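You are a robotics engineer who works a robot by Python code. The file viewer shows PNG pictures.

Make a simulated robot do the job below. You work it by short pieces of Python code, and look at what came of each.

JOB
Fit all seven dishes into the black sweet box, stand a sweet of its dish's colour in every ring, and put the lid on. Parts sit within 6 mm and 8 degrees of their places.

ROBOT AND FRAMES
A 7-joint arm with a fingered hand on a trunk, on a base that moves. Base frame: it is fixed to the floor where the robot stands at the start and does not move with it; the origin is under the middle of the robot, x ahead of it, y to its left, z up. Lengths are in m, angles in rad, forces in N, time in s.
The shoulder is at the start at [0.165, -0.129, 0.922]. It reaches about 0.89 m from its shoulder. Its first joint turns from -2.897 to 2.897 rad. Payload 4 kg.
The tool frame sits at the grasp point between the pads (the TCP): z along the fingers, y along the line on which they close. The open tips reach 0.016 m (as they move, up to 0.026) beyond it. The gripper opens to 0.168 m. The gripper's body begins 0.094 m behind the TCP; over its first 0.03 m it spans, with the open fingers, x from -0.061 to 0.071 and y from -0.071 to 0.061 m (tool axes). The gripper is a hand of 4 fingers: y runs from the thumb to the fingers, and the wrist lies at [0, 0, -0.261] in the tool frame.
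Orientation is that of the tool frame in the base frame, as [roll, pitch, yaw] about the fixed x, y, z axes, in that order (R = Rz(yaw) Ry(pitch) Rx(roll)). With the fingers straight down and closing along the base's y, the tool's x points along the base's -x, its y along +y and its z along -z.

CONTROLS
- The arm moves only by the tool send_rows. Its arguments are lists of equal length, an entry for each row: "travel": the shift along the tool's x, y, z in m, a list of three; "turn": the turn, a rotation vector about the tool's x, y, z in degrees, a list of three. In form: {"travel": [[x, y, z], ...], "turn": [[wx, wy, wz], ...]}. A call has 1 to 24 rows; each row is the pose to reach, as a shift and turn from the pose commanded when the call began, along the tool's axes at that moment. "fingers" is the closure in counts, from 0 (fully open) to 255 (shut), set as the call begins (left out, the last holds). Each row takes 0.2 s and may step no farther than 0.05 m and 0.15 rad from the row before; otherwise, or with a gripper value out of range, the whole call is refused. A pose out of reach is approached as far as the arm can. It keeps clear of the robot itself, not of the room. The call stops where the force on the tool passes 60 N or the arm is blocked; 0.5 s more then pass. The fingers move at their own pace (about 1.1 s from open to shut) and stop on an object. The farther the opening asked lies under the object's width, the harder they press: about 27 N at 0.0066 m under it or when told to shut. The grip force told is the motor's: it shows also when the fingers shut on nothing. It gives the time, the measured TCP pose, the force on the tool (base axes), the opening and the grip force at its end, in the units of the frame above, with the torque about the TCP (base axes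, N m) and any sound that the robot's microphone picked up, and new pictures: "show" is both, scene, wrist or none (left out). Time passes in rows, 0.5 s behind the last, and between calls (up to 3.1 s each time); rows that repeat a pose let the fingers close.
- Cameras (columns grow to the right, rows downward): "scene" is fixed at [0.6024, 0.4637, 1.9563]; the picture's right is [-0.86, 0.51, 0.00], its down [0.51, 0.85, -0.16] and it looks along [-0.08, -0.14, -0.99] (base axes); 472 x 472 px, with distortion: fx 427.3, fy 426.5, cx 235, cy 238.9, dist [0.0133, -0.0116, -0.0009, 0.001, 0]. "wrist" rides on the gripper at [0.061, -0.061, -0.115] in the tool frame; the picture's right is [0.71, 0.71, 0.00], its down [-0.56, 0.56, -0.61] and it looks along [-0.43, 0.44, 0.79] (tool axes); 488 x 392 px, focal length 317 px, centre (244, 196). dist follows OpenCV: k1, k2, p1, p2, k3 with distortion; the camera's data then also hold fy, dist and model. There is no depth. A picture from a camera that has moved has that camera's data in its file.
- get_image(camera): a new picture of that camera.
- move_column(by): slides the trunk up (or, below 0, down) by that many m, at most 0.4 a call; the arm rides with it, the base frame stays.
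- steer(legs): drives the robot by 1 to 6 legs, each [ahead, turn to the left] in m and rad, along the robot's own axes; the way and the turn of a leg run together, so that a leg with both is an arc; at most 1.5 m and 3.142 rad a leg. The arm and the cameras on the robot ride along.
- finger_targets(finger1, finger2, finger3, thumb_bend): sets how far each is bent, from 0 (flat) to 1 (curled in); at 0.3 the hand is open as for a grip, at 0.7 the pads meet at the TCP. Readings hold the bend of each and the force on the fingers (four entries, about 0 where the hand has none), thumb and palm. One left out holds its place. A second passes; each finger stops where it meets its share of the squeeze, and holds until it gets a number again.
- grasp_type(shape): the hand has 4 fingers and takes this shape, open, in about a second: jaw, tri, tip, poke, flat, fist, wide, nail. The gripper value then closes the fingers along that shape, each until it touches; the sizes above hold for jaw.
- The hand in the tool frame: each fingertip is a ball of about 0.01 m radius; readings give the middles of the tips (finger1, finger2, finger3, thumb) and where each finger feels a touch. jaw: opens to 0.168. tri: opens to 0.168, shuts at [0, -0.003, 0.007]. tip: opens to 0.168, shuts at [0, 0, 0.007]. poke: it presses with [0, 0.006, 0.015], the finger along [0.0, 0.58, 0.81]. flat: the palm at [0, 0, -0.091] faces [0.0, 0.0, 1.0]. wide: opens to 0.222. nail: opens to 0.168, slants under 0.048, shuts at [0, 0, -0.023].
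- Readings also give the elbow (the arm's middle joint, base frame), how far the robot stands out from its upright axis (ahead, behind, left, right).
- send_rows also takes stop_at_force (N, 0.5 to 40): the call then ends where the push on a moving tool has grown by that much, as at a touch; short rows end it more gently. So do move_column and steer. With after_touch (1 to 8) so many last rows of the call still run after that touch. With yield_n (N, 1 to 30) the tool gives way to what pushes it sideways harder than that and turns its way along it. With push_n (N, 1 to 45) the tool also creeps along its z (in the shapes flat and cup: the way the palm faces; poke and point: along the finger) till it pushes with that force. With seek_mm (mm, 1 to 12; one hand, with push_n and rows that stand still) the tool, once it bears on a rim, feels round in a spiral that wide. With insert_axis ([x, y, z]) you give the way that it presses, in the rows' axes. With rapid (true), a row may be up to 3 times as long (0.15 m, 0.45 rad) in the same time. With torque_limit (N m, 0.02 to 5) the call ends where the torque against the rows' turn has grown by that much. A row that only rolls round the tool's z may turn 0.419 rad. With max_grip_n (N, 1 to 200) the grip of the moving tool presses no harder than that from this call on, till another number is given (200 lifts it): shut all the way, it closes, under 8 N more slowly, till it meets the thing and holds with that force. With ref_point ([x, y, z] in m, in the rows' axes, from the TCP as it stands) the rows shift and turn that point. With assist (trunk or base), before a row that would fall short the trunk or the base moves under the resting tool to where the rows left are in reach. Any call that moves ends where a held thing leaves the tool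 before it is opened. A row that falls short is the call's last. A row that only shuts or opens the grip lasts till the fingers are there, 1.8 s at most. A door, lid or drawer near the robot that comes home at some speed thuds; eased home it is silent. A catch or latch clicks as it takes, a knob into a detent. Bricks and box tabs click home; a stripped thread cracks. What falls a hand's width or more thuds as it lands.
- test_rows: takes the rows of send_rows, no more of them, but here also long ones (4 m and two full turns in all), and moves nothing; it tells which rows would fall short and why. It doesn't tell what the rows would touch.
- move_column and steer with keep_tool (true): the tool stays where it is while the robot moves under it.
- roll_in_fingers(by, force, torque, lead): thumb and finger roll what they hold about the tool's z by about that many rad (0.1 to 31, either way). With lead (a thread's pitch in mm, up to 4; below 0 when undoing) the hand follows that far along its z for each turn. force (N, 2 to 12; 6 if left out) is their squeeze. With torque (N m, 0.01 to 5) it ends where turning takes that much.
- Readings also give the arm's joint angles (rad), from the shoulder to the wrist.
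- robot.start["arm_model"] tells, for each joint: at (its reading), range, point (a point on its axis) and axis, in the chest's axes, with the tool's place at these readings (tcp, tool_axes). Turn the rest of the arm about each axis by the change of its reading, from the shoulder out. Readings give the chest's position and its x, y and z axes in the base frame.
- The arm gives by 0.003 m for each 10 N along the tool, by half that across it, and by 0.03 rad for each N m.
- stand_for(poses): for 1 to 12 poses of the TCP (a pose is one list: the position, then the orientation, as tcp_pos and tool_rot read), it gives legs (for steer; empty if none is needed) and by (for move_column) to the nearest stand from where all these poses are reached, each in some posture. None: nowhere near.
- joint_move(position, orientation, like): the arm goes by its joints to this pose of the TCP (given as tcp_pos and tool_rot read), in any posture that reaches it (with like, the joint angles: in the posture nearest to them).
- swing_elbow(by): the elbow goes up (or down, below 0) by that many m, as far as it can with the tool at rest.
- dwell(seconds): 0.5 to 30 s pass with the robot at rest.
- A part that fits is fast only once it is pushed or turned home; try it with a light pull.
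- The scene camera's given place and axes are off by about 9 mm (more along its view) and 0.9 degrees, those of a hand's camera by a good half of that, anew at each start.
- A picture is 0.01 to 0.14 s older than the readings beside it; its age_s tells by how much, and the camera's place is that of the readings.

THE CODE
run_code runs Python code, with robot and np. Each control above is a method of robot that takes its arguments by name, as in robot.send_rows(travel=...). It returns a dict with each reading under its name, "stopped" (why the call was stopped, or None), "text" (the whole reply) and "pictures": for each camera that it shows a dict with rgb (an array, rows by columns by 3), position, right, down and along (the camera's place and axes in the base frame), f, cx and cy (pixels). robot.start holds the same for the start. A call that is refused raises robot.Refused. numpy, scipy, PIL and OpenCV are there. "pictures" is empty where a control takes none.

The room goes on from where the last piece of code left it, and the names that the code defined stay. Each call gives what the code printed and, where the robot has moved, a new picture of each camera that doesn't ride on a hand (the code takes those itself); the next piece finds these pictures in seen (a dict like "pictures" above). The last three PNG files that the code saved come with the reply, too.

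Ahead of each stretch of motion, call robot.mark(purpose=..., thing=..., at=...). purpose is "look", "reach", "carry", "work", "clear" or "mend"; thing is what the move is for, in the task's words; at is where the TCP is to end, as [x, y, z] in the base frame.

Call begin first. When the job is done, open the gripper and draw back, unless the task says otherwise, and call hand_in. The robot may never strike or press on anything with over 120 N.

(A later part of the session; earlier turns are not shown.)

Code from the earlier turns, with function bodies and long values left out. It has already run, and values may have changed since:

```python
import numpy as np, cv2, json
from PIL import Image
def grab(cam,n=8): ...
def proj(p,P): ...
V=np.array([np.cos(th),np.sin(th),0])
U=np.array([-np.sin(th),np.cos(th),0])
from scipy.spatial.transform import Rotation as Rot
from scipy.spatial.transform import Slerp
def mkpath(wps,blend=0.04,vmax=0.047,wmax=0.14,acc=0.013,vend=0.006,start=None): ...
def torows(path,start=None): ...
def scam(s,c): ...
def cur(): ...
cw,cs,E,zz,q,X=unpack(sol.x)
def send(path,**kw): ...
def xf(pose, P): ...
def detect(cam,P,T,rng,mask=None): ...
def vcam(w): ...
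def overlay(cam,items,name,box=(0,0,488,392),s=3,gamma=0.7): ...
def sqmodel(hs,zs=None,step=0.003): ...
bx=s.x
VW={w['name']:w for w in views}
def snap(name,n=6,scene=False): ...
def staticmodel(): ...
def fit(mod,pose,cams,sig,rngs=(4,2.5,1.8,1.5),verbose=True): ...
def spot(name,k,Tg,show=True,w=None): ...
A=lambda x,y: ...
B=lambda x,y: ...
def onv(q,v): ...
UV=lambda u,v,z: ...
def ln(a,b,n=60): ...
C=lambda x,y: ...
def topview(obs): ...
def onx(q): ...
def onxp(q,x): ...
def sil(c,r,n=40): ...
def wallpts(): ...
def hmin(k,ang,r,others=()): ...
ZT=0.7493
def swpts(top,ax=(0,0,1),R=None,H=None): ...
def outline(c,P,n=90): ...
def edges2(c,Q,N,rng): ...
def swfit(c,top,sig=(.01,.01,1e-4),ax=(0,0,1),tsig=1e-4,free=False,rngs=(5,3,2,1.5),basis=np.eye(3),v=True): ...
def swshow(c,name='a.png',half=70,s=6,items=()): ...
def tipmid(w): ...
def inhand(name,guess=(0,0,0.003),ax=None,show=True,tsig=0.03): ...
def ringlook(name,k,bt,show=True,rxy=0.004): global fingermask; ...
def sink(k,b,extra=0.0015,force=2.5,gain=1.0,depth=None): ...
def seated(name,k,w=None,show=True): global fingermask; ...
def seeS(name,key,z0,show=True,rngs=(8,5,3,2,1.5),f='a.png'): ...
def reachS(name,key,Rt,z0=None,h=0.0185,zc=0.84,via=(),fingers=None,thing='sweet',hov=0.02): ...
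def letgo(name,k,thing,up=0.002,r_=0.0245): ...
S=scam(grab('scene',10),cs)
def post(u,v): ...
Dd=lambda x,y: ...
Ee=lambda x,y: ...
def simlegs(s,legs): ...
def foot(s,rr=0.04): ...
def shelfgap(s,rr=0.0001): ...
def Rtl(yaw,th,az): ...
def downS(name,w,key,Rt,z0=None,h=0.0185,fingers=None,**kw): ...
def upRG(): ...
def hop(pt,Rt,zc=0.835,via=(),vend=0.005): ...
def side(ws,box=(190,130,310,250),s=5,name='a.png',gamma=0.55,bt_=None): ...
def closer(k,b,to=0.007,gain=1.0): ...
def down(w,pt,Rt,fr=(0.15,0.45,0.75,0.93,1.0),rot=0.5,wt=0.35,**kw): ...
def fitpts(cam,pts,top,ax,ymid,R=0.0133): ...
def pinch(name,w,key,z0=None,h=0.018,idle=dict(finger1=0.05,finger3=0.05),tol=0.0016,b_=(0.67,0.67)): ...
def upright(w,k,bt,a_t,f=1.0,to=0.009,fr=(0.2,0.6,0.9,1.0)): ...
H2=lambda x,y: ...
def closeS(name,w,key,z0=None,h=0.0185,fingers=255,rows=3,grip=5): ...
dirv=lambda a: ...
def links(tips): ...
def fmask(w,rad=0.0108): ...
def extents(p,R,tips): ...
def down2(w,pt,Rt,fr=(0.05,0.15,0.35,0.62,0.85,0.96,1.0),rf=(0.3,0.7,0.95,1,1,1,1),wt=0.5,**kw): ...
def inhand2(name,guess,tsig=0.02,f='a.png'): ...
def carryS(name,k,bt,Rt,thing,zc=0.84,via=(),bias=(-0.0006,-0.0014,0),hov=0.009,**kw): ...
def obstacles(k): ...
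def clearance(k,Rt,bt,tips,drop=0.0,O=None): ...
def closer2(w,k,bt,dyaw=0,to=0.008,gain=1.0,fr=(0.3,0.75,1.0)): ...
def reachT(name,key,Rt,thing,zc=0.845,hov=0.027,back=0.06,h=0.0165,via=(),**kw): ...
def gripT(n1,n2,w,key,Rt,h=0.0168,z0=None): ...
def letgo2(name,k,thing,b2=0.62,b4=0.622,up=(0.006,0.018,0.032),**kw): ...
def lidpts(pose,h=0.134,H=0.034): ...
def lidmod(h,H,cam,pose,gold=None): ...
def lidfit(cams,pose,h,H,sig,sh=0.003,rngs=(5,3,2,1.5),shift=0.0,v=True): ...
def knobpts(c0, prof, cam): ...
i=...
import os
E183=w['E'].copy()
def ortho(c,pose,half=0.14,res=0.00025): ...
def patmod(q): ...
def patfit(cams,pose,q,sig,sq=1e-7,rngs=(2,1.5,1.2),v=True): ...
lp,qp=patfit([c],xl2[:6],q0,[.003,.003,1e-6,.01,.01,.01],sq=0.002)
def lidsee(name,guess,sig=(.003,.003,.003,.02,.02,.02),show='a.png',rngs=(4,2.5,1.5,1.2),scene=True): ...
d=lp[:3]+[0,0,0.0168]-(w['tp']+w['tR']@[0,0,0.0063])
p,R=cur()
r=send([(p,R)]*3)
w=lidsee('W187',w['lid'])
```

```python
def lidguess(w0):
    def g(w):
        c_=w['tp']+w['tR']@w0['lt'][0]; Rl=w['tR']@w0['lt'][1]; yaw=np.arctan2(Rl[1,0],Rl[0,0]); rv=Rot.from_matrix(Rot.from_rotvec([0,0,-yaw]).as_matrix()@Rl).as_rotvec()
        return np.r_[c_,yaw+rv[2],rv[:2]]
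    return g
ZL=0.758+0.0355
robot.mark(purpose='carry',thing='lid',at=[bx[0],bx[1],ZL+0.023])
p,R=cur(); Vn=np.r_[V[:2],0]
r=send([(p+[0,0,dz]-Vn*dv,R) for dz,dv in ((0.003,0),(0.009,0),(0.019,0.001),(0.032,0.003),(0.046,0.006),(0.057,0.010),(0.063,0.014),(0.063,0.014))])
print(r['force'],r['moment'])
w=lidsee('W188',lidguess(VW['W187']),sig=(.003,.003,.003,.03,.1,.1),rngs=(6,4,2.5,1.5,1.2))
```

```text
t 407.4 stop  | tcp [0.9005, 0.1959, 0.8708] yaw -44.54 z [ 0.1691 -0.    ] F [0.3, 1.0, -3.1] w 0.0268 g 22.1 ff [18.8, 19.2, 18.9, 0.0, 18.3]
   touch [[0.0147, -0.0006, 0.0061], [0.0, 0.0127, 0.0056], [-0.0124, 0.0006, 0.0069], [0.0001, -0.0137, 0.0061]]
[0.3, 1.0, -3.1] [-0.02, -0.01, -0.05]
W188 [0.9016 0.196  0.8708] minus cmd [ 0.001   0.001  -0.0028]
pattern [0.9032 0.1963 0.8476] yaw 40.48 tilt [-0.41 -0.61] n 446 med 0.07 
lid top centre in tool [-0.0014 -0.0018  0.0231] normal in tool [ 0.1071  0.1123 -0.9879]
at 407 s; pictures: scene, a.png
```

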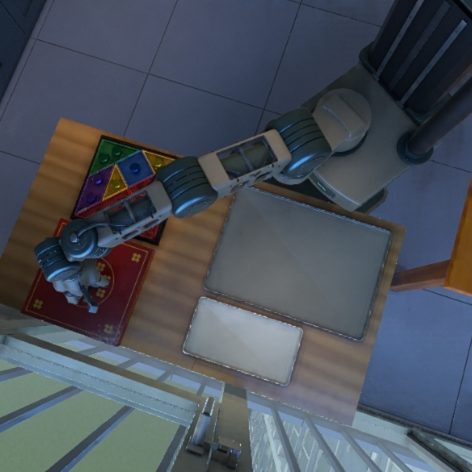

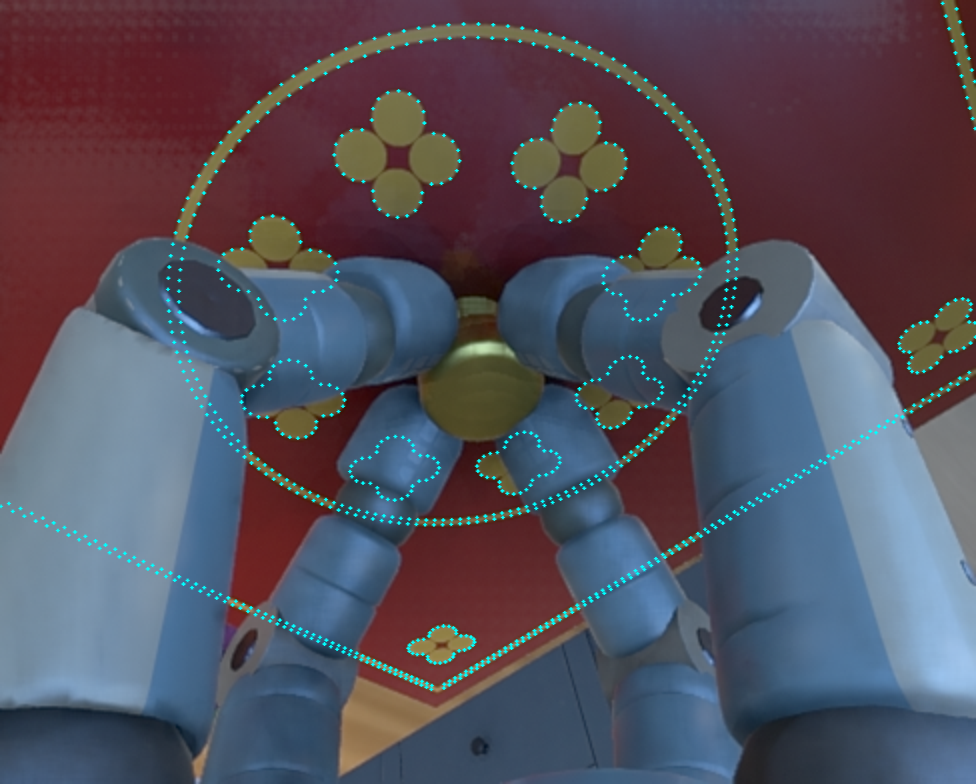

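```python
def lidR(l): return Rot.from_rotvec([0,0,l[3]]).as_matrix()@Rot.from_rotvec([l[4],l[5],0]).as_matrix()
YB=bx[3]+np.pi/2
Rgoal=lidR(np.r_[0,0,0,YB,0,np.radians(0.1)])
def lidtarget(w,ctr):
    """command pose that brings the lid's top centre (arm-measured frame) to ctr, level and square"""
    p,R=w['cmd']; dR=Rgoal@lidR(w['lid']).T; Rn=dR@R
    return p+(ctr-w['lid'][:3])+R@w['lt'][0]-Rn@w['lt'][0],Rn
CB=np.r_[bx[:2]-E183[:2],0]   # box centre in the arm-measured frame
pt,Rt=lidtarget(w,CB+[0,0,0.7845+0.0355])
p,R=cur(); print(pt,np.degrees(Rot.from_matrix(Rt@R.T).as_rotvec()))
path=mkpath([(np.r_[pt[:2]+V[:2]*0.004,p[2]],Rt),(pt,Rt)],blend=0.02,acc=0.008,vmax=0.04,vend=0.003)
print(len(path),robot.test_rows(**torows(path))['text'][:25]); print(np.round([[np.linalg.norm(q_[:2]-pt[:2]),q_[2]-pt[2]+0.7845] for q_,_ in path[-6:]],4))
r=send(path); print(r['force'],r['moment'],r['joint angles'])
w=lidsee('W189',lidguess(VW['W188']),sig=(.003,.003,.003,.03,.1,.1),rngs=(6,4,2.5,1.5,1.2))
print('lid - box',((w['lid'][:2]-CB[:2])*1000).round(1),'yaw',np.degrees(w['lid'][3]-YB).round(2))
```

```text
[0.7    0.0019 0.8459] [-0.1628  0.809   1.9591]
13 every row is in reach
fin
[[0.0618 0.8121]
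 [0.0303 0.8121]
 [0.0081 0.8095]
 [0.0018 0.797 ]
 [0.0004 0.7872]
 [0.     0.7845]]
t 410.4 stop  | tcp [0.6994, 0.0029, 0.8436] yaw -42.20 z [0.1525 0.0027] F [-0.3, 0.0, -3.2] w 0.0268 g 22.0 ff [18.5, 18.1, 18.1, 0.0, 17.2]
   touch [[0.0143, 0.0005, 0.006], [-0.0009, 0.0131, 0.0057], [-0.0133, 0.0004, 0.0055], [-0.0006, -0.0135, 0.0057]]
[-0.3, 0.0, -3.2] [0.02, -0.01, 0.01] [-0.307, 1.068, 0.719, 1.569, -0.124, 0.73, 0.178]
W189 [0.7007 0.0037 0.8429] minus cmd [ 0.0007  0.0018 -0.003 ]
pattern [0.7027 0.004  0.8187] yaw 41.80 tilt [-1.53 -1.36] n 432 med 0.08 
lid top centre in tool [-0.001  -0.0014  0.0243] normal in tool [ 0.0825  0.0818 -0.9932]
lid - box [0.4 0.8] yaw -0.64
at 410 s; pictures: scene, a.png
```

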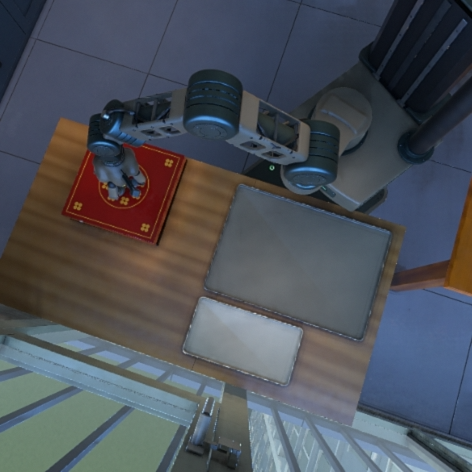

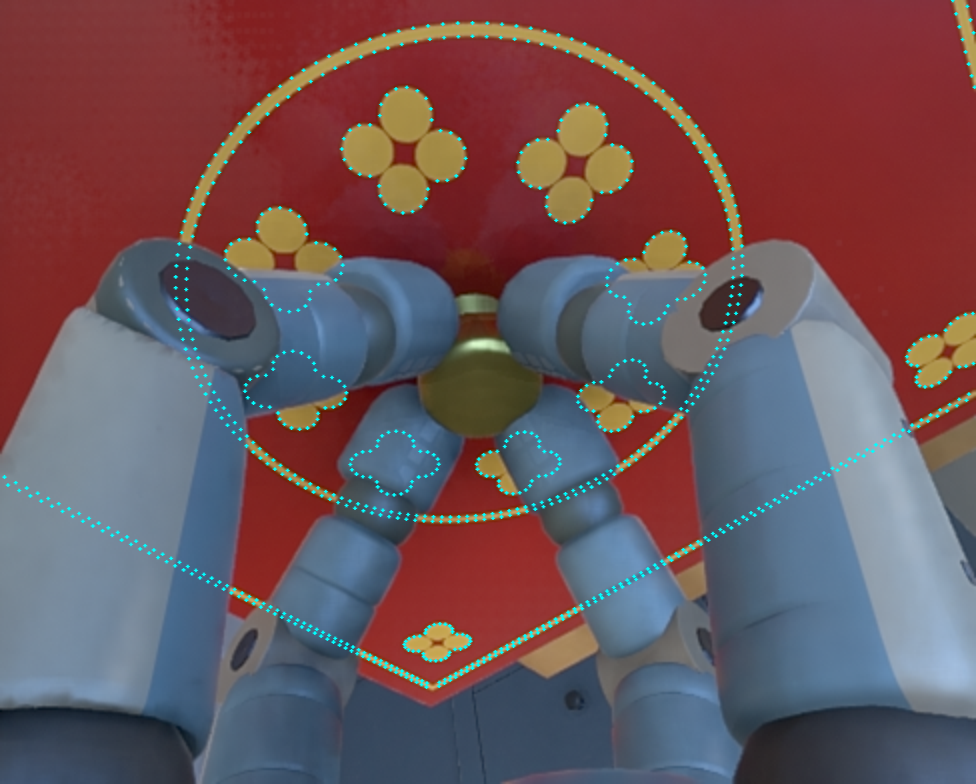

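```python
s0=scam(grab('scene',10),cs); m=np.zeros((472,472),np.uint8); cv2.fillConvexPoly(m,np.array([[85,135],[135,135],[148,200],[105,205]]),1); s0['mask']=m
ls,_=patfit([s0],w['lid']-[0.003,0.001,0,0,0,0],qp,[.004,.004,1e-6,.02,1e-6,1e-6],rngs=(1,0.8,0.8)) if False else (None,None)
ls=lidfit([s0],w['lid']-[0.003,0.001,0,0,0,0],0.1323,0.0355,[.004,.004,1e-6,.02,1e-6,1e-6],sh=0.001,rngs=(1.5,1.2,1.2))
s1=scam(VW['W184']['scene'],cs); m=np.zeros((472,472),np.uint8); cv2.fillConvexPoly(m,np.array([[85,230],[185,160],[205,205],[115,255]]),1); s1['mask']=m
Pm,Tm,_=staticmodel(); bs=fit((Pm-np.r_[bx[:2],0],Tm,None),np.r_[bx[:2],0,0],[s1],[.004,.004,1e-6,.02],rngs=(1,0.8,0.8))
print('scene: lid - box',((ls[:2]-bs[:2])*1000).round(1),'yaw',np.degrees(ls[3]-YB-bs[3]).round(2))
Pf,_,_=sqmodel([0.1345],[ZT+0.004-bx[2]])
overlay(s0,[(lidpts(ls[:6],ls[6],ls[7])[::3],(0,255,255)),(xf(np.r_[bs[:2],bx[2],bx[3]],Pf)[::3],(255,255,0))],'a.png',box=(50,110,200,260),s=7,gamma=0.55)
```

```text
lid [0.6996 0.0034 0.8187] yaw 41.85 tilt [-1.53 -1.36] half 0.1316 H 0.0356 n [405] med 0.16 
fit [0.6998 0.0017 0.    ] yaw -0.11 tilt [] n 2368 med 0.29
scene: lid - box [-0.2  1.7] yaw -0.49
at 410 s; pictures: a.png
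```

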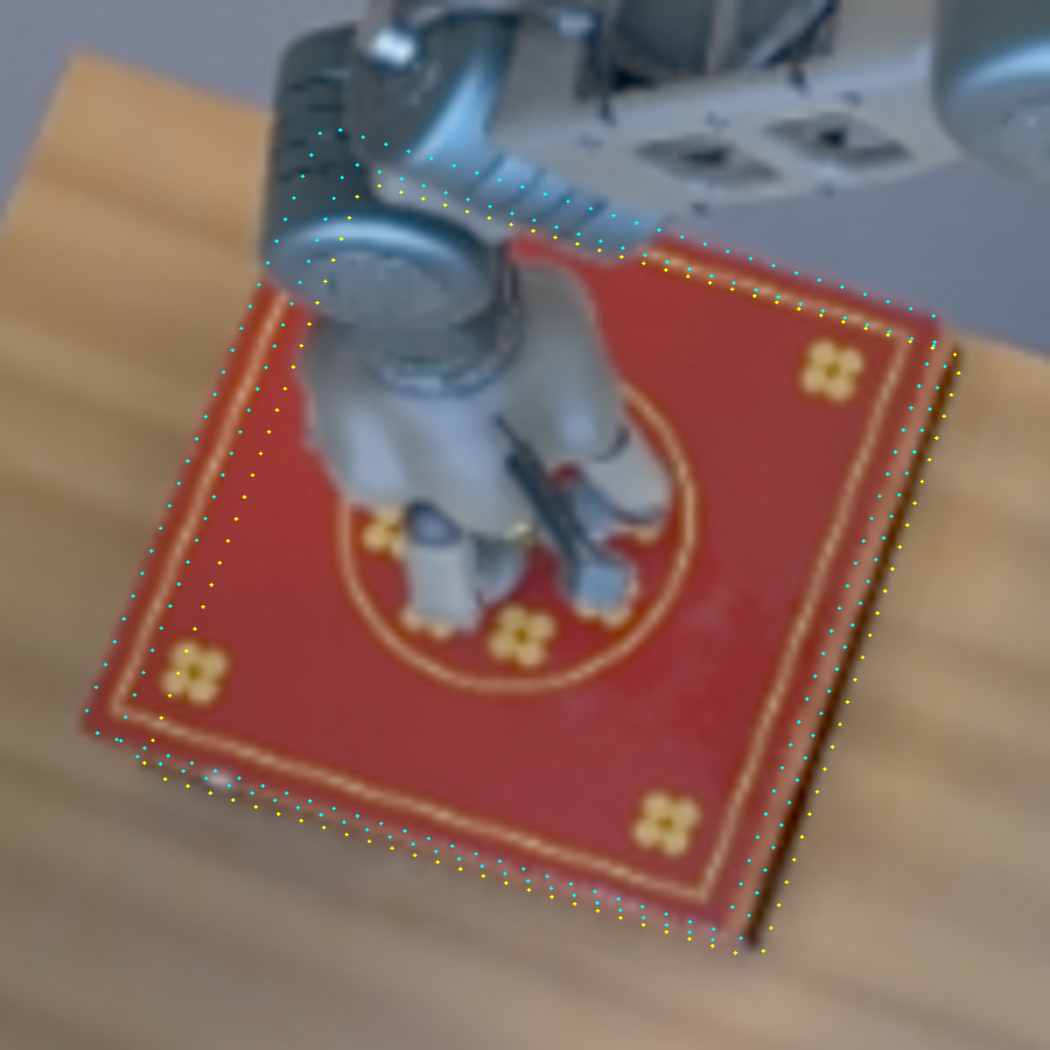

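```python
CB=np.r_[bx[:2]-E183[:2],0]+[0.0003,-0.0004,0]
Rgoal=lidR(np.r_[0,0,0,YB+np.radians(0.5),np.radians(0.85),np.radians(0.1+0.8)])
pt,Rt=lidtarget(w,CB+[0,0,0.7815+0.0355]); p,R=cur(); print(pt-p,np.degrees(Rot.from_matrix(Rt@R.T).as_rotvec()))
sl=Slerp([0,1],Rot.from_matrix([R,Rt]))
r=send([(p+(pt-p)*[g,g,f],sl(g).as_matrix()) for g,f in ((0.4,0.1),(0.85,0.6),(1,1))]); print(r['force'],r['moment'])
w=lidsee('W190',lidguess(VW['W189']),sig=(.003,.003,.003,.03,.1,.1),rngs=(6,4,2.5,1.5,1.2))
print('lid - box',((w['lid'][:2]-CB[:2])*1000).round(1),'yaw',np.degrees(w['lid'][3]-YB).round(2))
def scenelid(w,hand=True):
    s0=scam(w['scene'],cs); m=np.zeros((472,472),np.uint8)
    if hand: cv2.fillConvexPoly(m,np.array([[85,115],[150,115],[148,200],[105,205],[85,160]]),1)
    s0['mask']=m
    ls=lidfit([s0],w['lid']-[0.003,0.001,0,0,0,0],0.1317,0.0355,[.004,.004,1e-6,.02,1e-6,1e-6],sh=0.001,rngs=(1.5,1.2,1.2),v=False)
    print('scene: lid - box',((ls[:2]-bs[:2])*1000).round(1),'yaw',np.degrees(ls[3]-YB-bs[3]).round(2)); return ls
ls=scenelid(w)
```

```text
[ 0.0013 -0.0014 -0.0016] [0.232  3.2724 1.1423]
t 411.5 stop  | tcp [0.6988, 0.0009, 0.841] yaw -41.05 z [0.0955 0.0164] F [0.5, -0.5, -3.3] w 0.0268 g 21.9 ff [19.4, 18.2, 18.5, 0.0, 17.3]
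   touch [[0.0138, 0.0002, 0.006], [0.0001, 0.0127, 0.0066], [-0.0134, 0.0001, 0.0055], [0.0001, -0.0142, 0.0066]]
[0.5, -0.5, -3.3] [0.03, 0.0, -0.01]
W190 [0.7006 0.0015 0.8415] minus cmd [-0.0007  0.001  -0.0028]
pattern [0.7012 0.0021 0.8172] yaw 42.79 tilt [1.08 0.47] n 432 med 0.07 
lid top centre in tool [-0.001  -0.0014  0.0242] normal in tool [ 0.0806  0.0807 -0.9935]
lid - box [-1.4 -0.7] yaw 0.35
scene: lid - box [-0.7 -0.2] yaw 0.32
at 411 s; pictures: scene, a.png
```

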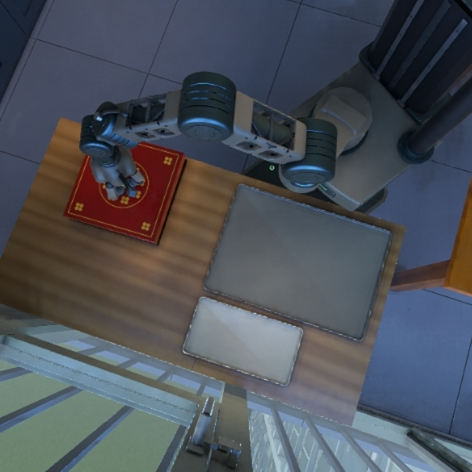

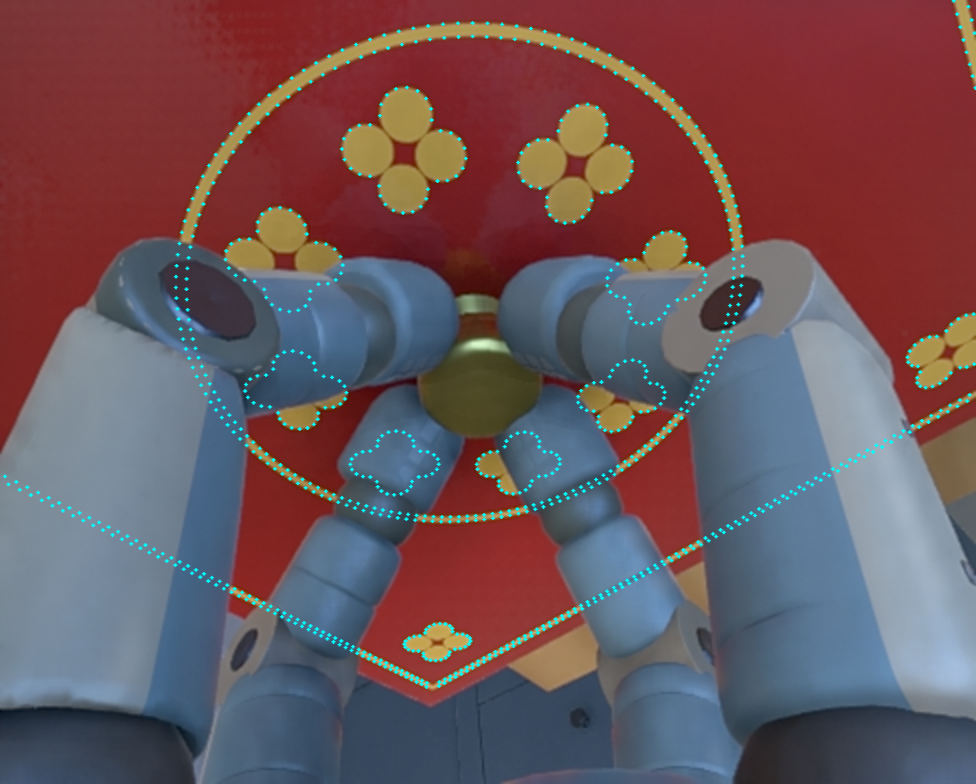

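```python
Rgoal=lidR(np.r_[0,0,0,YB+np.radians(0.03),np.radians(0.05),np.radians(0.12)])
pt,Rt=lidtarget(w,np.r_[w['lid'][:2]+[0.0009,0.0004],w['lid'][2]]); p,R=cur(); print(pt-p,np.degrees(Rot.from_matrix(Rt@R.T).as_rotvec()))
sl=Slerp([0,1],Rot.from_matrix([R,Rt]))
ds=[0.0005,0.002,0.0045,0.008,0.012,0.016,0.0195,0.022,0.024,0.0255,0.027]; gs=[0.6,1]+[1]*9
r=send([(p+(pt-p)*g-[0,0,d_],sl(g).as_matrix()) for g,d_ in zip(gs,ds)],stop_at_force=5.5); print(r['text'])
w=lidsee('W191',lidguess(VW['W190']),sig=(.003,.003,.003,.03,.1,.1),rngs=(6,4,2.5,1.5,1.2))
print('lid - box',((w['lid'][:2]-CB[:2])*1000).round(1),'yaw',np.degrees(w['lid'][3]-YB).round(2)); ls=scenelid(w)
```

```text
[ 0.0005  0.0006 -0.    ] [-0.5182 -0.9589 -0.3183]
t 414.0 stop stopped in row 10: the force on the tool changed by as much as was asked; the commanded pose now lies on the row's line, as far along as the tool got | tcp [0.6997, 0.0005, 0.8206] yaw -41.48 z [0.1102 0.0069] F [-0.6, -0.2, -2.3] w 0.0267 g 22.0 ff [20.1, 18.4, 19.5, 0.0, 17.2]
   touch [[0.0134, 0.0, 0.0066], [0.0001, 0.013, 0.0044], [-0.0126, -0.0005, 0.0061], [0.0001, -0.0141, 0.0055]]
clock: 414.0
tcp_pos: [0.6997, 0.0005, 0.8206]
tool_rot: [3.063, -0.078, 0.853]
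force: [-0.6, -0.2, -2.3]
moment: [0.04, 0.04, 0.04]
gripper_width: 0.0267
gripper_force: 22.0
shape: jaw
bend: [0.65, 0.66, 0.66, 0.64]
finger forces: [20.1, 18.4, 19.5, 0.0, 17.2, 0.0]
fingertips: [[0.0193, 0.0001, 0.0059], [0.0001, 0.0194, 0.0053], [-0.019, -0.0007, 0.0049], [-0.0004, -0.0197, 0.0047]]
touch: [[0.0134, 0.0, 0.0066], [0.0001, 0.013, 0.0044], [-0.0126, -0.0005, 0.0061], [0.0001, -0.0141, 0.0055]]
joint angles: [-0.279, 1.019, 0.785, 1.529, -0.094, 0.74, 0.166]
elbow: [0.4756, 0.1313, 1.2473]
joints allow a turn about the tool's z of: [2.793, -3.142]
trunk travel left (down, up): [-0.572, 0.018]
robot x, y, heading: [0.0905, 0.1819, 0.122]
stands out: [0.638, 0.255, 0.267, 0.311]
chest position: [0.0918, 0.1829, 1.0877]
chest axes: [[0.9932, 0.1167, -0.0001], [-0.1167, 0.9932, 0.0001], [0.0001, -0.0001, 1.0]]
stopped in row 10: the force on the tool changed by as much as was asked; the commanded pose now lies on the row's line, as far along as the tool got
W191 [0.7011 0.0009 0.8209] minus cmd [-0.0007 -0.0003  0.0003]
pattern [0.7021 0.0013 0.7966] yaw 42.29 tilt [0.02 0.08] n 431 med 0.07 
lid top centre in tool [-0.001  -0.0014  0.0243] normal in tool [ 0.0799  0.0783 -0.9937]
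lid - box [-0.5 -1.5] yaw -0.16
scene: lid - box [-0.8 -1.3] yaw -0.07
at 414 s; pictures: scene, a.png
```

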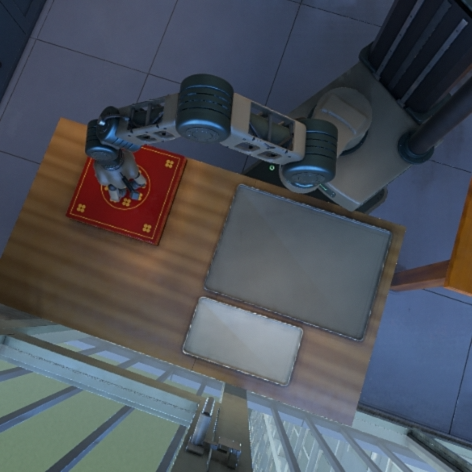

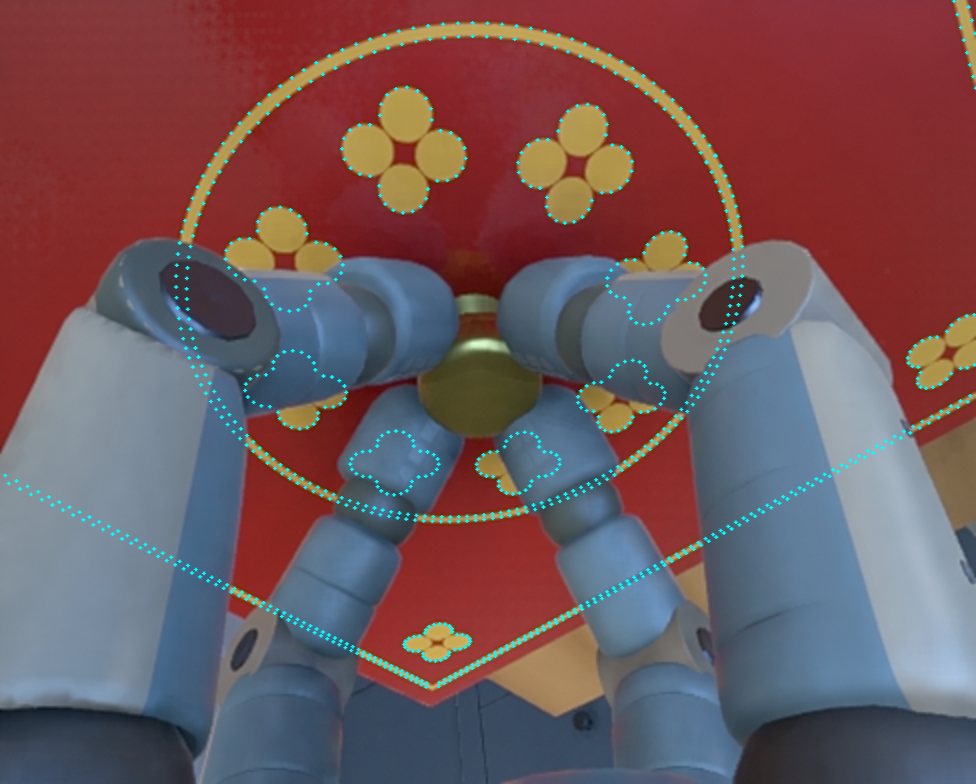

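```python
p,R=cur(); robot.mark(purpose='work',thing='lid',at=(p-[0,0,0.003]).tolist())
ds=[0.0005,0.002,0.0035,0.005,0.0065,0.008,0.008,0.008]
r=send([(p+[0.0004,0.0009,-d_],R) for d_ in ds],stop_at_force=20); print(r['text'][:330], [ (k,v) for k,v in r.items() if 'sound' in k])
w=lidsee('W192',lidguess(VW['W191']),sig=(.003,.003,.003,.03,.1,.1),rngs=(6,4,2.5,1.5,1.2))
print('lid - box',((w['lid'][:2]-CB[:2])*1000).round(1),'yaw',np.degrees(w['lid'][3]-YB).round(2)); ls=scenelid(w)
```

```text
t 416.1 stop  | tcp [0.7, 0.0005, 0.8201] yaw -41.78 z [0.1131 0.0065] F [-5.1, -0.2, 12.1] w 0.0268 g 21.9 ff [22.1, 19.7, 22.7, 0.1, 20.7]
   mean force [-5.09, 0.39, 12.17]
   touch [[0.0136, -0.0001, 0.0064], [0.0002, 0.0124, 0.0047], [-0.0126, -0.0002, 0.0055], [0.0001, -0.0142, 0.0061]]
clock: 416.1
tcp_pos: [0.7, 0.0005, 0.8201]
tool_rot: [3.061, -0.08, 0.848]
force: [-5.1, -0.2, 12.1]
mean force: [-5.09, 0.39, 12.17]
moment: [0.04, 0.08, 0.01]
gripper_width: 0.0268
gripper_force: 21.9
shape: jaw
bend: [0.65, 0.66, 0.66, 0.64]
finger forces: [22.1, 19.7, 22.7, 0.1, 20.7, 0.1]
fingertips: [[0.0193, 0.0001, 0.00 []
W192 [0.7017 0.0015 0.8203] minus cmd [-0.0005 -0.0005  0.0077]
pattern [0.7025 0.0019 0.7964] yaw 42.22 tilt [0.02 0.1 ] n 430 med 0.08 
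lid top centre in tool [-0.001  -0.0016  0.0238] normal in tool [ 0.08    0.081  -0.9935]
lid - box [-0.1 -0.9] yaw -0.23
scene: lid - box [-0.6 -1.3] yaw -0.11
at 416 s; pictures: scene, a.png
```

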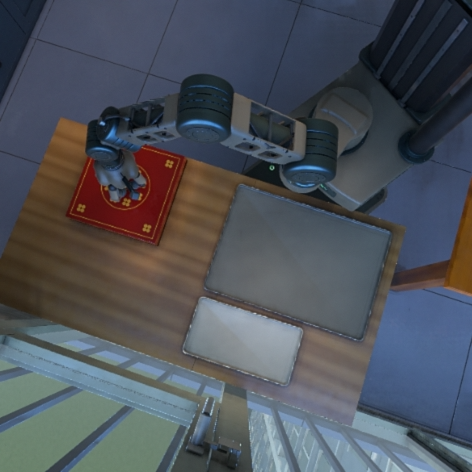

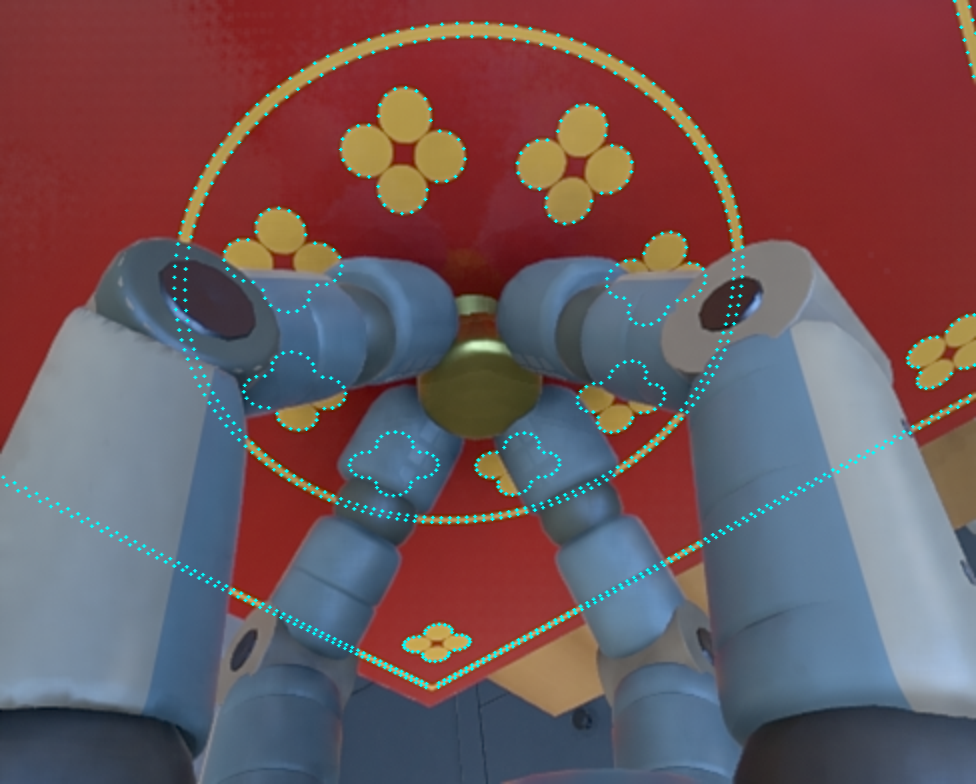

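```python
cor=xf(np.r_[bx[:2],0,bx[3]],np.array([[1,1],[1,-1],[-1,1],[-1,-1]])*0.1335); cand=[]
for k,w_ in VW.items():
    if 'lid' in w_ and k not in ('W185',): continue
    c=vcam(w_)
    for j,C in enumerate(cor):
        P=C+[0,0,0.756]; d=P-c['position']; q=proj(c,P[None])[0]
        if d@c['along']>0.05 and 25<q[0]<463 and 25<q[1]<367 and c['mask'][int(q[1])-12:int(q[1])+12,int(q[0])-12:int(q[0])+12].max()==0:
            loc=(c['position']-np.r_[bx[:2],0])@Rot.from_rotvec([0,0,bx[3]]).as_matrix(); sg=np.array([[1,1],[1,-1],[-1,1],[-1,-1]])[j]
            out=(loc[:2]*sg).max()-0.1335
            if out>0.02: cand.append((round(float(np.linalg.norm(d[:2])/np.linalg.norm(d)**2),2),k,j,round(float(out),3),q.round(0).tolist()))
cand.sort(reverse=True); print(cand[:14])
ims=[]
for _,k,j,_,q in cand[:6]:
    c=vcam(VW[k]); x0=int(np.clip(q[0]-40,0,408)); y0=int(np.clip(q[1]-40,0,312))
    overlay(c,[],'t.png',box=(x0,y0,x0+80,y0+80),s=6,gamma=0.4); ims.append(np.array(Image.open('t.png')))
os.remove('t.png'); Image.fromarray(np.concatenate([np.concatenate(ims[:3],1),np.concatenate(ims[3:],1)],0)).save('a.png')
```

```text
[(3.78, 'W133', 0, 0.023, [364.0, 190.0]), (3.74, 'W134', 0, 0.023, [364.0, 187.0]), (3.59, 'W132', 0, 0.022, [356.0, 174.0]), (3.49, 'W93', 2, 0.023, [55.0, 68.0]), (3.45, 'W94', 2, 0.021, [62.0, 70.0]), (3.44, 'W77', 3, 0.034, [352.0, 211.0]), (3.23, 'W95', 3, 0.027, [367.0, 188.0]), (3.21, 'W135', 0, 0.023, [346.0, 154.0]), (2.97, 'W76', 3, 0.036, [348.0, 188.0]), (2.9, 'W78', 3, 0.033, [343.0, 188.0]), (2.76, 'W58', 2, 0.253, [157.0, 336.0]), (2.72, 'W92', 2, 0.022, [81.0, 52.0]), (2.69, 'W55', 2, 0.254, [155.0, 327.0]), (2.59, 'W185', 0, 0.204, [207.0, 338.0])]
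at 416 s; pictures: a.png
```

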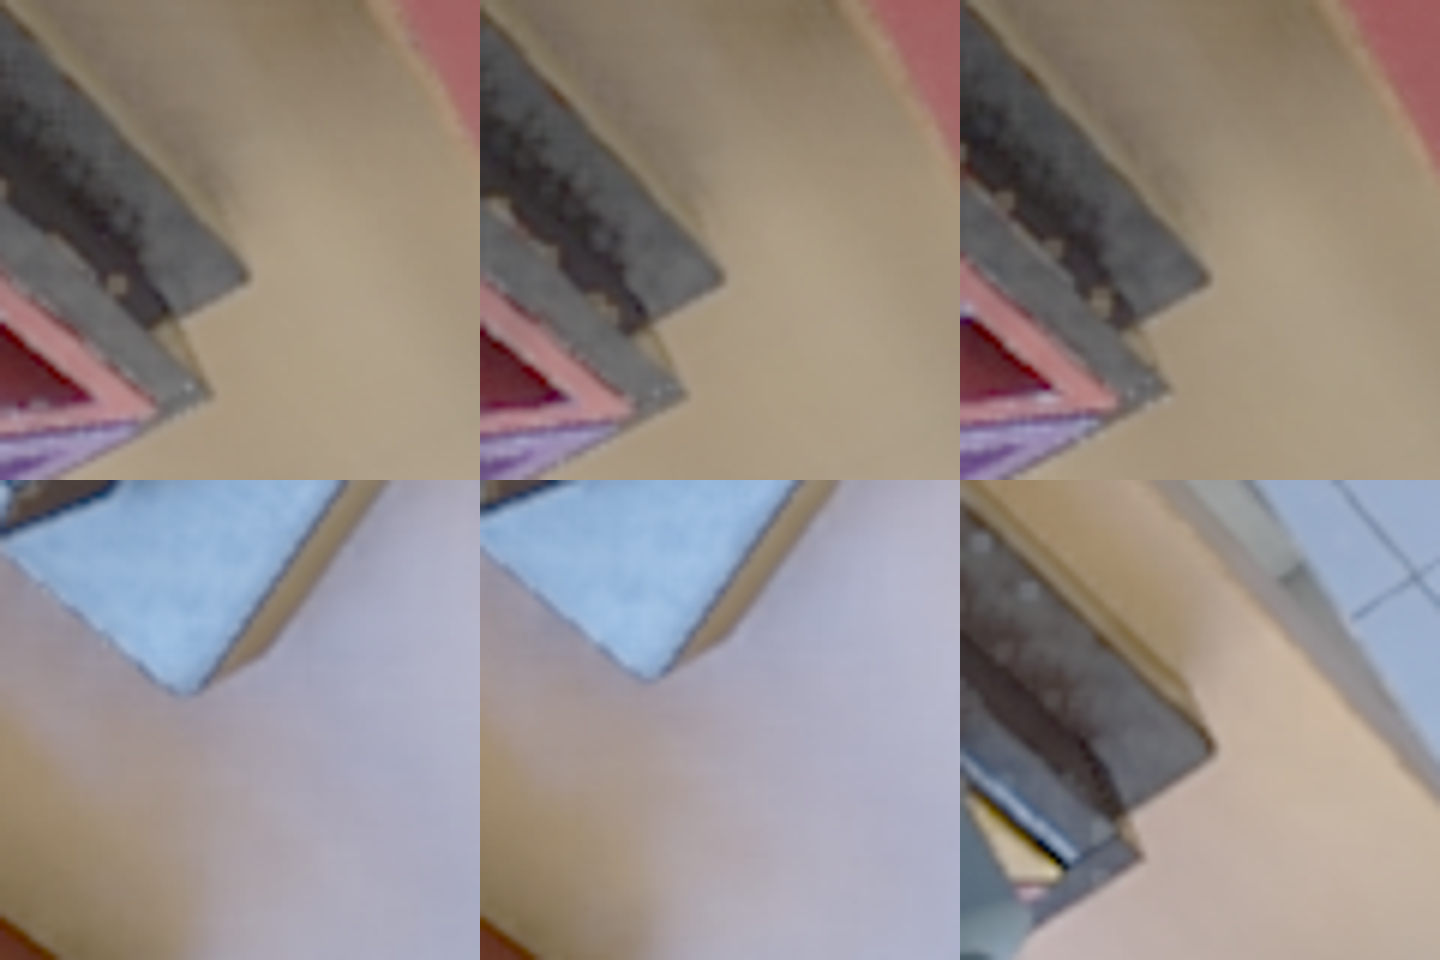

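```python
VW['W184']['E']=np.r_[-0.0028,0.0012,0,0,0,0]
ks=[k for k in ['W133','W93','W77','W76','W183','W184','W58','W55','W31','W182'] if 'E' in VW[k]]; print(ks)
cams=[vcam(VW[k]) for k in ks]
P1,T1,tag=sqmodel([1.0]); Rb=Rot.from_rotvec([0,0,bx[3]]).as_matrix(); nr=np.array([(0,-1),(1,0),(0,1),(-1,0)])
def score(hp,zp):
    tot=0;n=0
    for c in cams:
        loc=(c['position']-np.r_[bx[:2],0])@Rb; keep=(nr[tag]@loc[:2])>0.10
        W=xf(np.r_[bx[:2],zp,bx[3]],P1*hp); q_,n_,ok=detect(c,W,T1@Rb.T,1.2,c['mask']); ok&=keep
        d=((proj(c,W[ok])-q_[ok])*n_[ok]).sum(1); tot+=np.exp(-d*d/0.5).sum()
    return tot
zs=np.arange(0.756,0.7655,0.001); hs=np.arange(0.131,0.1365,0.0005)
S=np.array([[score(h_,z_) for h_ in hs] for z_ in zs]); print(hs); 
for z_,row in zip(zs,S): print('%.3f'%z_,row.round(0))
i,j=np.unravel_index(S.argmax(),S.shape)
c=vcam(VW['W184']); ims=[]
for it in ([],[(xf(np.r_[bx[:2],z_,bx[3]],sqmodel([hs[j]])[0]),col) for z_,col in ((zs[i],(0,255,255)),(ZT,(255,255,0)))]):
    overlay(c,it,'t.png',box=(150,310,220,380),s=9,gamma=0.4); ims.append(np.array(Image.open('t.png')))
os.remove('t.png'); Image.fromarray(np.concatenate(ims,1)).save('a.png')
```

```text
['W133', 'W77', 'W76', 'W183', 'W184', 'W31', 'W182']
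Traceback (most recent call last):
  File "code244", line 13, in <module>
    S=np.array([[score(h_,z_) for h_ in hs] for z_ in zs]); print(hs);
                 ~~~~~^^^^^^^
  File "code244", line 10, in score
    d=((proj(c,W[ok])-q_[ok])*n_[ok]).sum(1); tot+=np.exp(-d*d/0.5).sum()
        ~~~~^^^^^^^^^
  File "code3", line 19, in proj
    return cv2.projectPoints(c,np.zeros(3),np.zeros(3),K,dist)[0].reshape(-1,2)
           ^^^^^^^^^^^^^^^^^^^^^^^^^^^^^^^^^^^^^^^^^^^^^^^^^^^^^^^^^^^^^^
AttributeError: 'NoneType' object has no attribute 'reshape'
at 416 s; pictures: none, as the robot has not moved
```

```python
def score(hp,zp):
    tot=0
    for c in cams:
        loc=(c['position']-np.r_[bx[:2],0])@Rb; keep=(nr[tag]@loc[:2])>0.10
        W=xf(np.r_[bx[:2],zp,bx[3]],P1*hp); q_,n_,ok=detect(c,W,T1@Rb.T,1.2,c['mask']); ok&=keep
        if ok.any(): d=((proj(c,W[ok])-q_[ok])*n_[ok]).sum(1); tot+=np.exp(-d*d/0.5).sum()
    return tot
S=np.array([[score(h_,z_) for h_ in hs] for z_ in zs]); print(hs); 
for z_,row in zip(zs,S): print('%.3f'%z_,row.round(0))
i,j=np.unravel_index(S.argmax(),S.shape)
c=vcam(VW['W184']); ims=[]
for it in ([],[(xf(np.r_[bx[:2],z_,bx[3]],sqmodel([hs[j]])[0]),col) for z_,col in ((zs[i],(0,255,255)),(ZT,(255,255,0)))]):
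    overlay(c,it,'t.png',box=(150,310,220,380),s=9,gamma=0.4); ims.append(np.array(Image.open('t.png')))
os.remove('t.png'); Image.fromarray(np.concatenate(ims,1)).save('a.png')
```

```text
[0.131  0.1315 0.132  0.1325 0.133  0.1335 0.134  0.1345 0.135  0.1355 0.136  0.1365]
0.756 [ 86. 113. 140. 146. 207. 141. 139.  72.  91.  71.  33.  48.]
0.757 [ 75.  95. 140. 147. 177. 190. 104. 104.  69.  95.  39.  38.]
0.758 [ 77.  82. 119. 169. 144. 210. 100. 117.  56.  96.  63.  36.]
0.759 [ 73.  79. 108. 175. 143. 192. 128.  78.  62.  68.  93.  45.]
0.760 [ 63.  82.  97. 153. 174. 157. 156.  79.  94.  43.  91.  58.]
0.761 [ 56.  88.  94. 118. 202. 142. 140. 102.  75.  44.  68.  82.]
0.762 [ 47.  86.  99. 104. 197. 166. 112. 124.  70.  70.  43.  92.]
0.763 [ 42.  86.  90.  95. 172. 198.  92. 113.  99.  69.  37.  76.]
0.764 [ 43.  83.  86. 101. 146. 207. 104.  82. 127.  60.  54.  51.]
0.765 [ 45.  77.  90. 105. 134. 195. 137.  63. 121.  85.  60.  37.]
at 416 s; pictures: a.png
```

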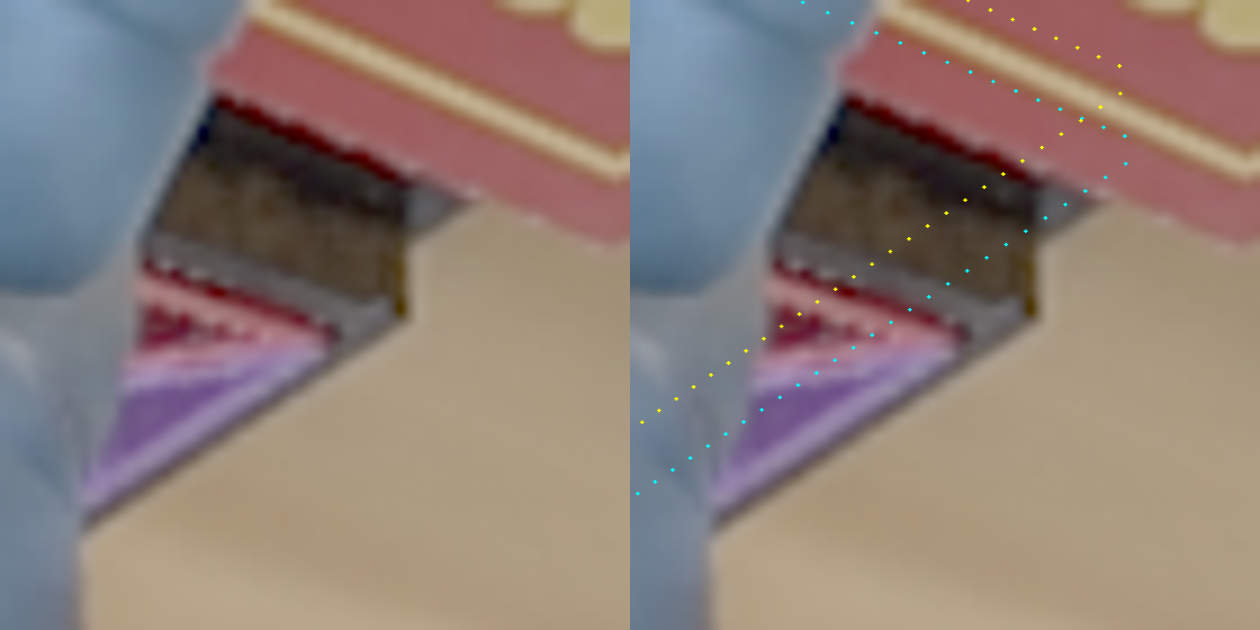

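```python
for k,box in (('W184',(150,310,220,380)),('W185',(150,322,220,392))):
    if k=='W185': VW[k]['E']=np.r_[-0.0028,0.0022,0.0006,0,0,0]
    c=vcam(VW[k]); P,T,tg=sqmodel([1.0]); P=np.c_[np.linspace(0.55,1.0,90),np.ones(90),np.zeros(90)]
    out=[]
    for nm,hp,z0,rg in (('rim',0.1253,0.7753,(0.7,0.97)),('ledge',0.1333,0.761,(0.955,0.985))):
        # the box side that faces -U
        best=None
        for sgn,ax in ((1,0),(-1,0),(1,1),(-1,1)):
            n=np.zeros(3); n[ax]=sgn
            if (Rb@n)[:2]@U[:2]<-0.9: nn=n
            if (Rb@n)[:2]@V[:2]>0.9: tt_=n
        L=np.array([nn*hp+tt_*hp*s_ for s_ in np.linspace(*rg,12)]); W=xf(np.r_[bx[:2],z0,bx[3]],L); Tt=np.tile(Rb@tt_,(12,1))
        q_,n_,ok=detect(c,W,Tt,2.5); d=((q_-proj(c,W))*n_).sum(1); g=((proj(c,W+[0,0,0.001])-proj(c,W))*n_).sum(1)
        out.append(np.median((d/g)[ok])); print(k,nm,'z = %.4f'%(z0+out[-1]/1000),ok.sum())
    print(' ledge above table, with the rim at 0.7753: %.1f mm'%((0.761+(out[1]-out[0])/1000-ZT)*1000))
```

```text
W184 rim z = 0.7754 12
W184 ledge z = 0.7624 7
 ledge above table, with the rim at 0.7753: 12.9 mm
W185 rim z = 0.7757 12
W185 ledge z = 0.7636 2
 ledge above table, with the rim at 0.7753: 13.9 mm
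at 416 s; pictures: none, as the robot has not moved
```

```python
p,R=cur(); pe=np.array([0.575,0.225,0.95]); robot.mark(purpose='clear',thing='lid',at=pe.tolist())
r=send([(p+[-0.0004,0,0.005],R),(p+[-0.0008,0,0.0082],R)]); print(r['force'])
assert -3.0<r['force'][2]<5
p,R=cur(); Re=Rtl(-41,0,0)
head=[(p+[0,0,d_],R) for d_ in (0.0,0.002,0.008,0.02)]
path=head+mkpath([(p+[-0.006,0.01,0.075],R),(pe,Re)],blend=0.04,acc=0.02,vend=0.008,start=head[-1])
print(len(path),robot.test_rows(**torows(path))['text'][:25])
r=send(path,fingers=0,max_grip_n=200)
w=snap('W193',scene=True); c=vcam(w); c['mask']=fmask(w,0.012)
l,_=patfit([c],VW['W192']['lid'],qp,(.004,.004,.003,.02,.02,.02),rngs=(4,2.5,1.5,1.2)); w['lid']=l; ls=scenelid(w,hand=False)
overlay(c,[],'a.png',s=3,gamma=0.6); overlay(scam(w['scene'],cs),[],'b.png',box=(50,110,200,260),s=6,gamma=0.55)
```

```text
t 417.0 stop  | tcp [0.6988, 0.0013, 0.8208] yaw -41.76 z [0.1103 0.0063] F [-1.0, -2.0, -2.1] w 0.0267 g 22.2 ff [20.7, 19.5, 20.4, 0.0, 17.6]
   touch [[0.0136, 0.0001, 0.0059], [-0.0005, 0.0131, 0.0053], [-0.0125, 0.0001, 0.0064], [-0.0001, -0.0136, 0.0064]]
[-1.0, -2.0, -2.1]
13 every row is in reach
fin
t 421.3 stop  | tcp [0.5751, 0.224, 0.9519] yaw -41.30 z [ 0.0027 -0.0024] F [0.3, 0.2, 0.3] w 0.167 g 0.0 ff [0.0, 0.0, 0.1, 0.0, 0.0]
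W193 [0.5764 0.2249 0.9517] minus cmd [ 0.0014 -0.0001  0.0017]
pattern [0.7031 0.0003 0.7955] yaw 42.23 tilt [-0.01  0.15] n 931 med 0.27 
scene: lid - box [-0.8 -1.2] yaw -0.03
at 421 s; pictures: scene, a.png, b.png
```

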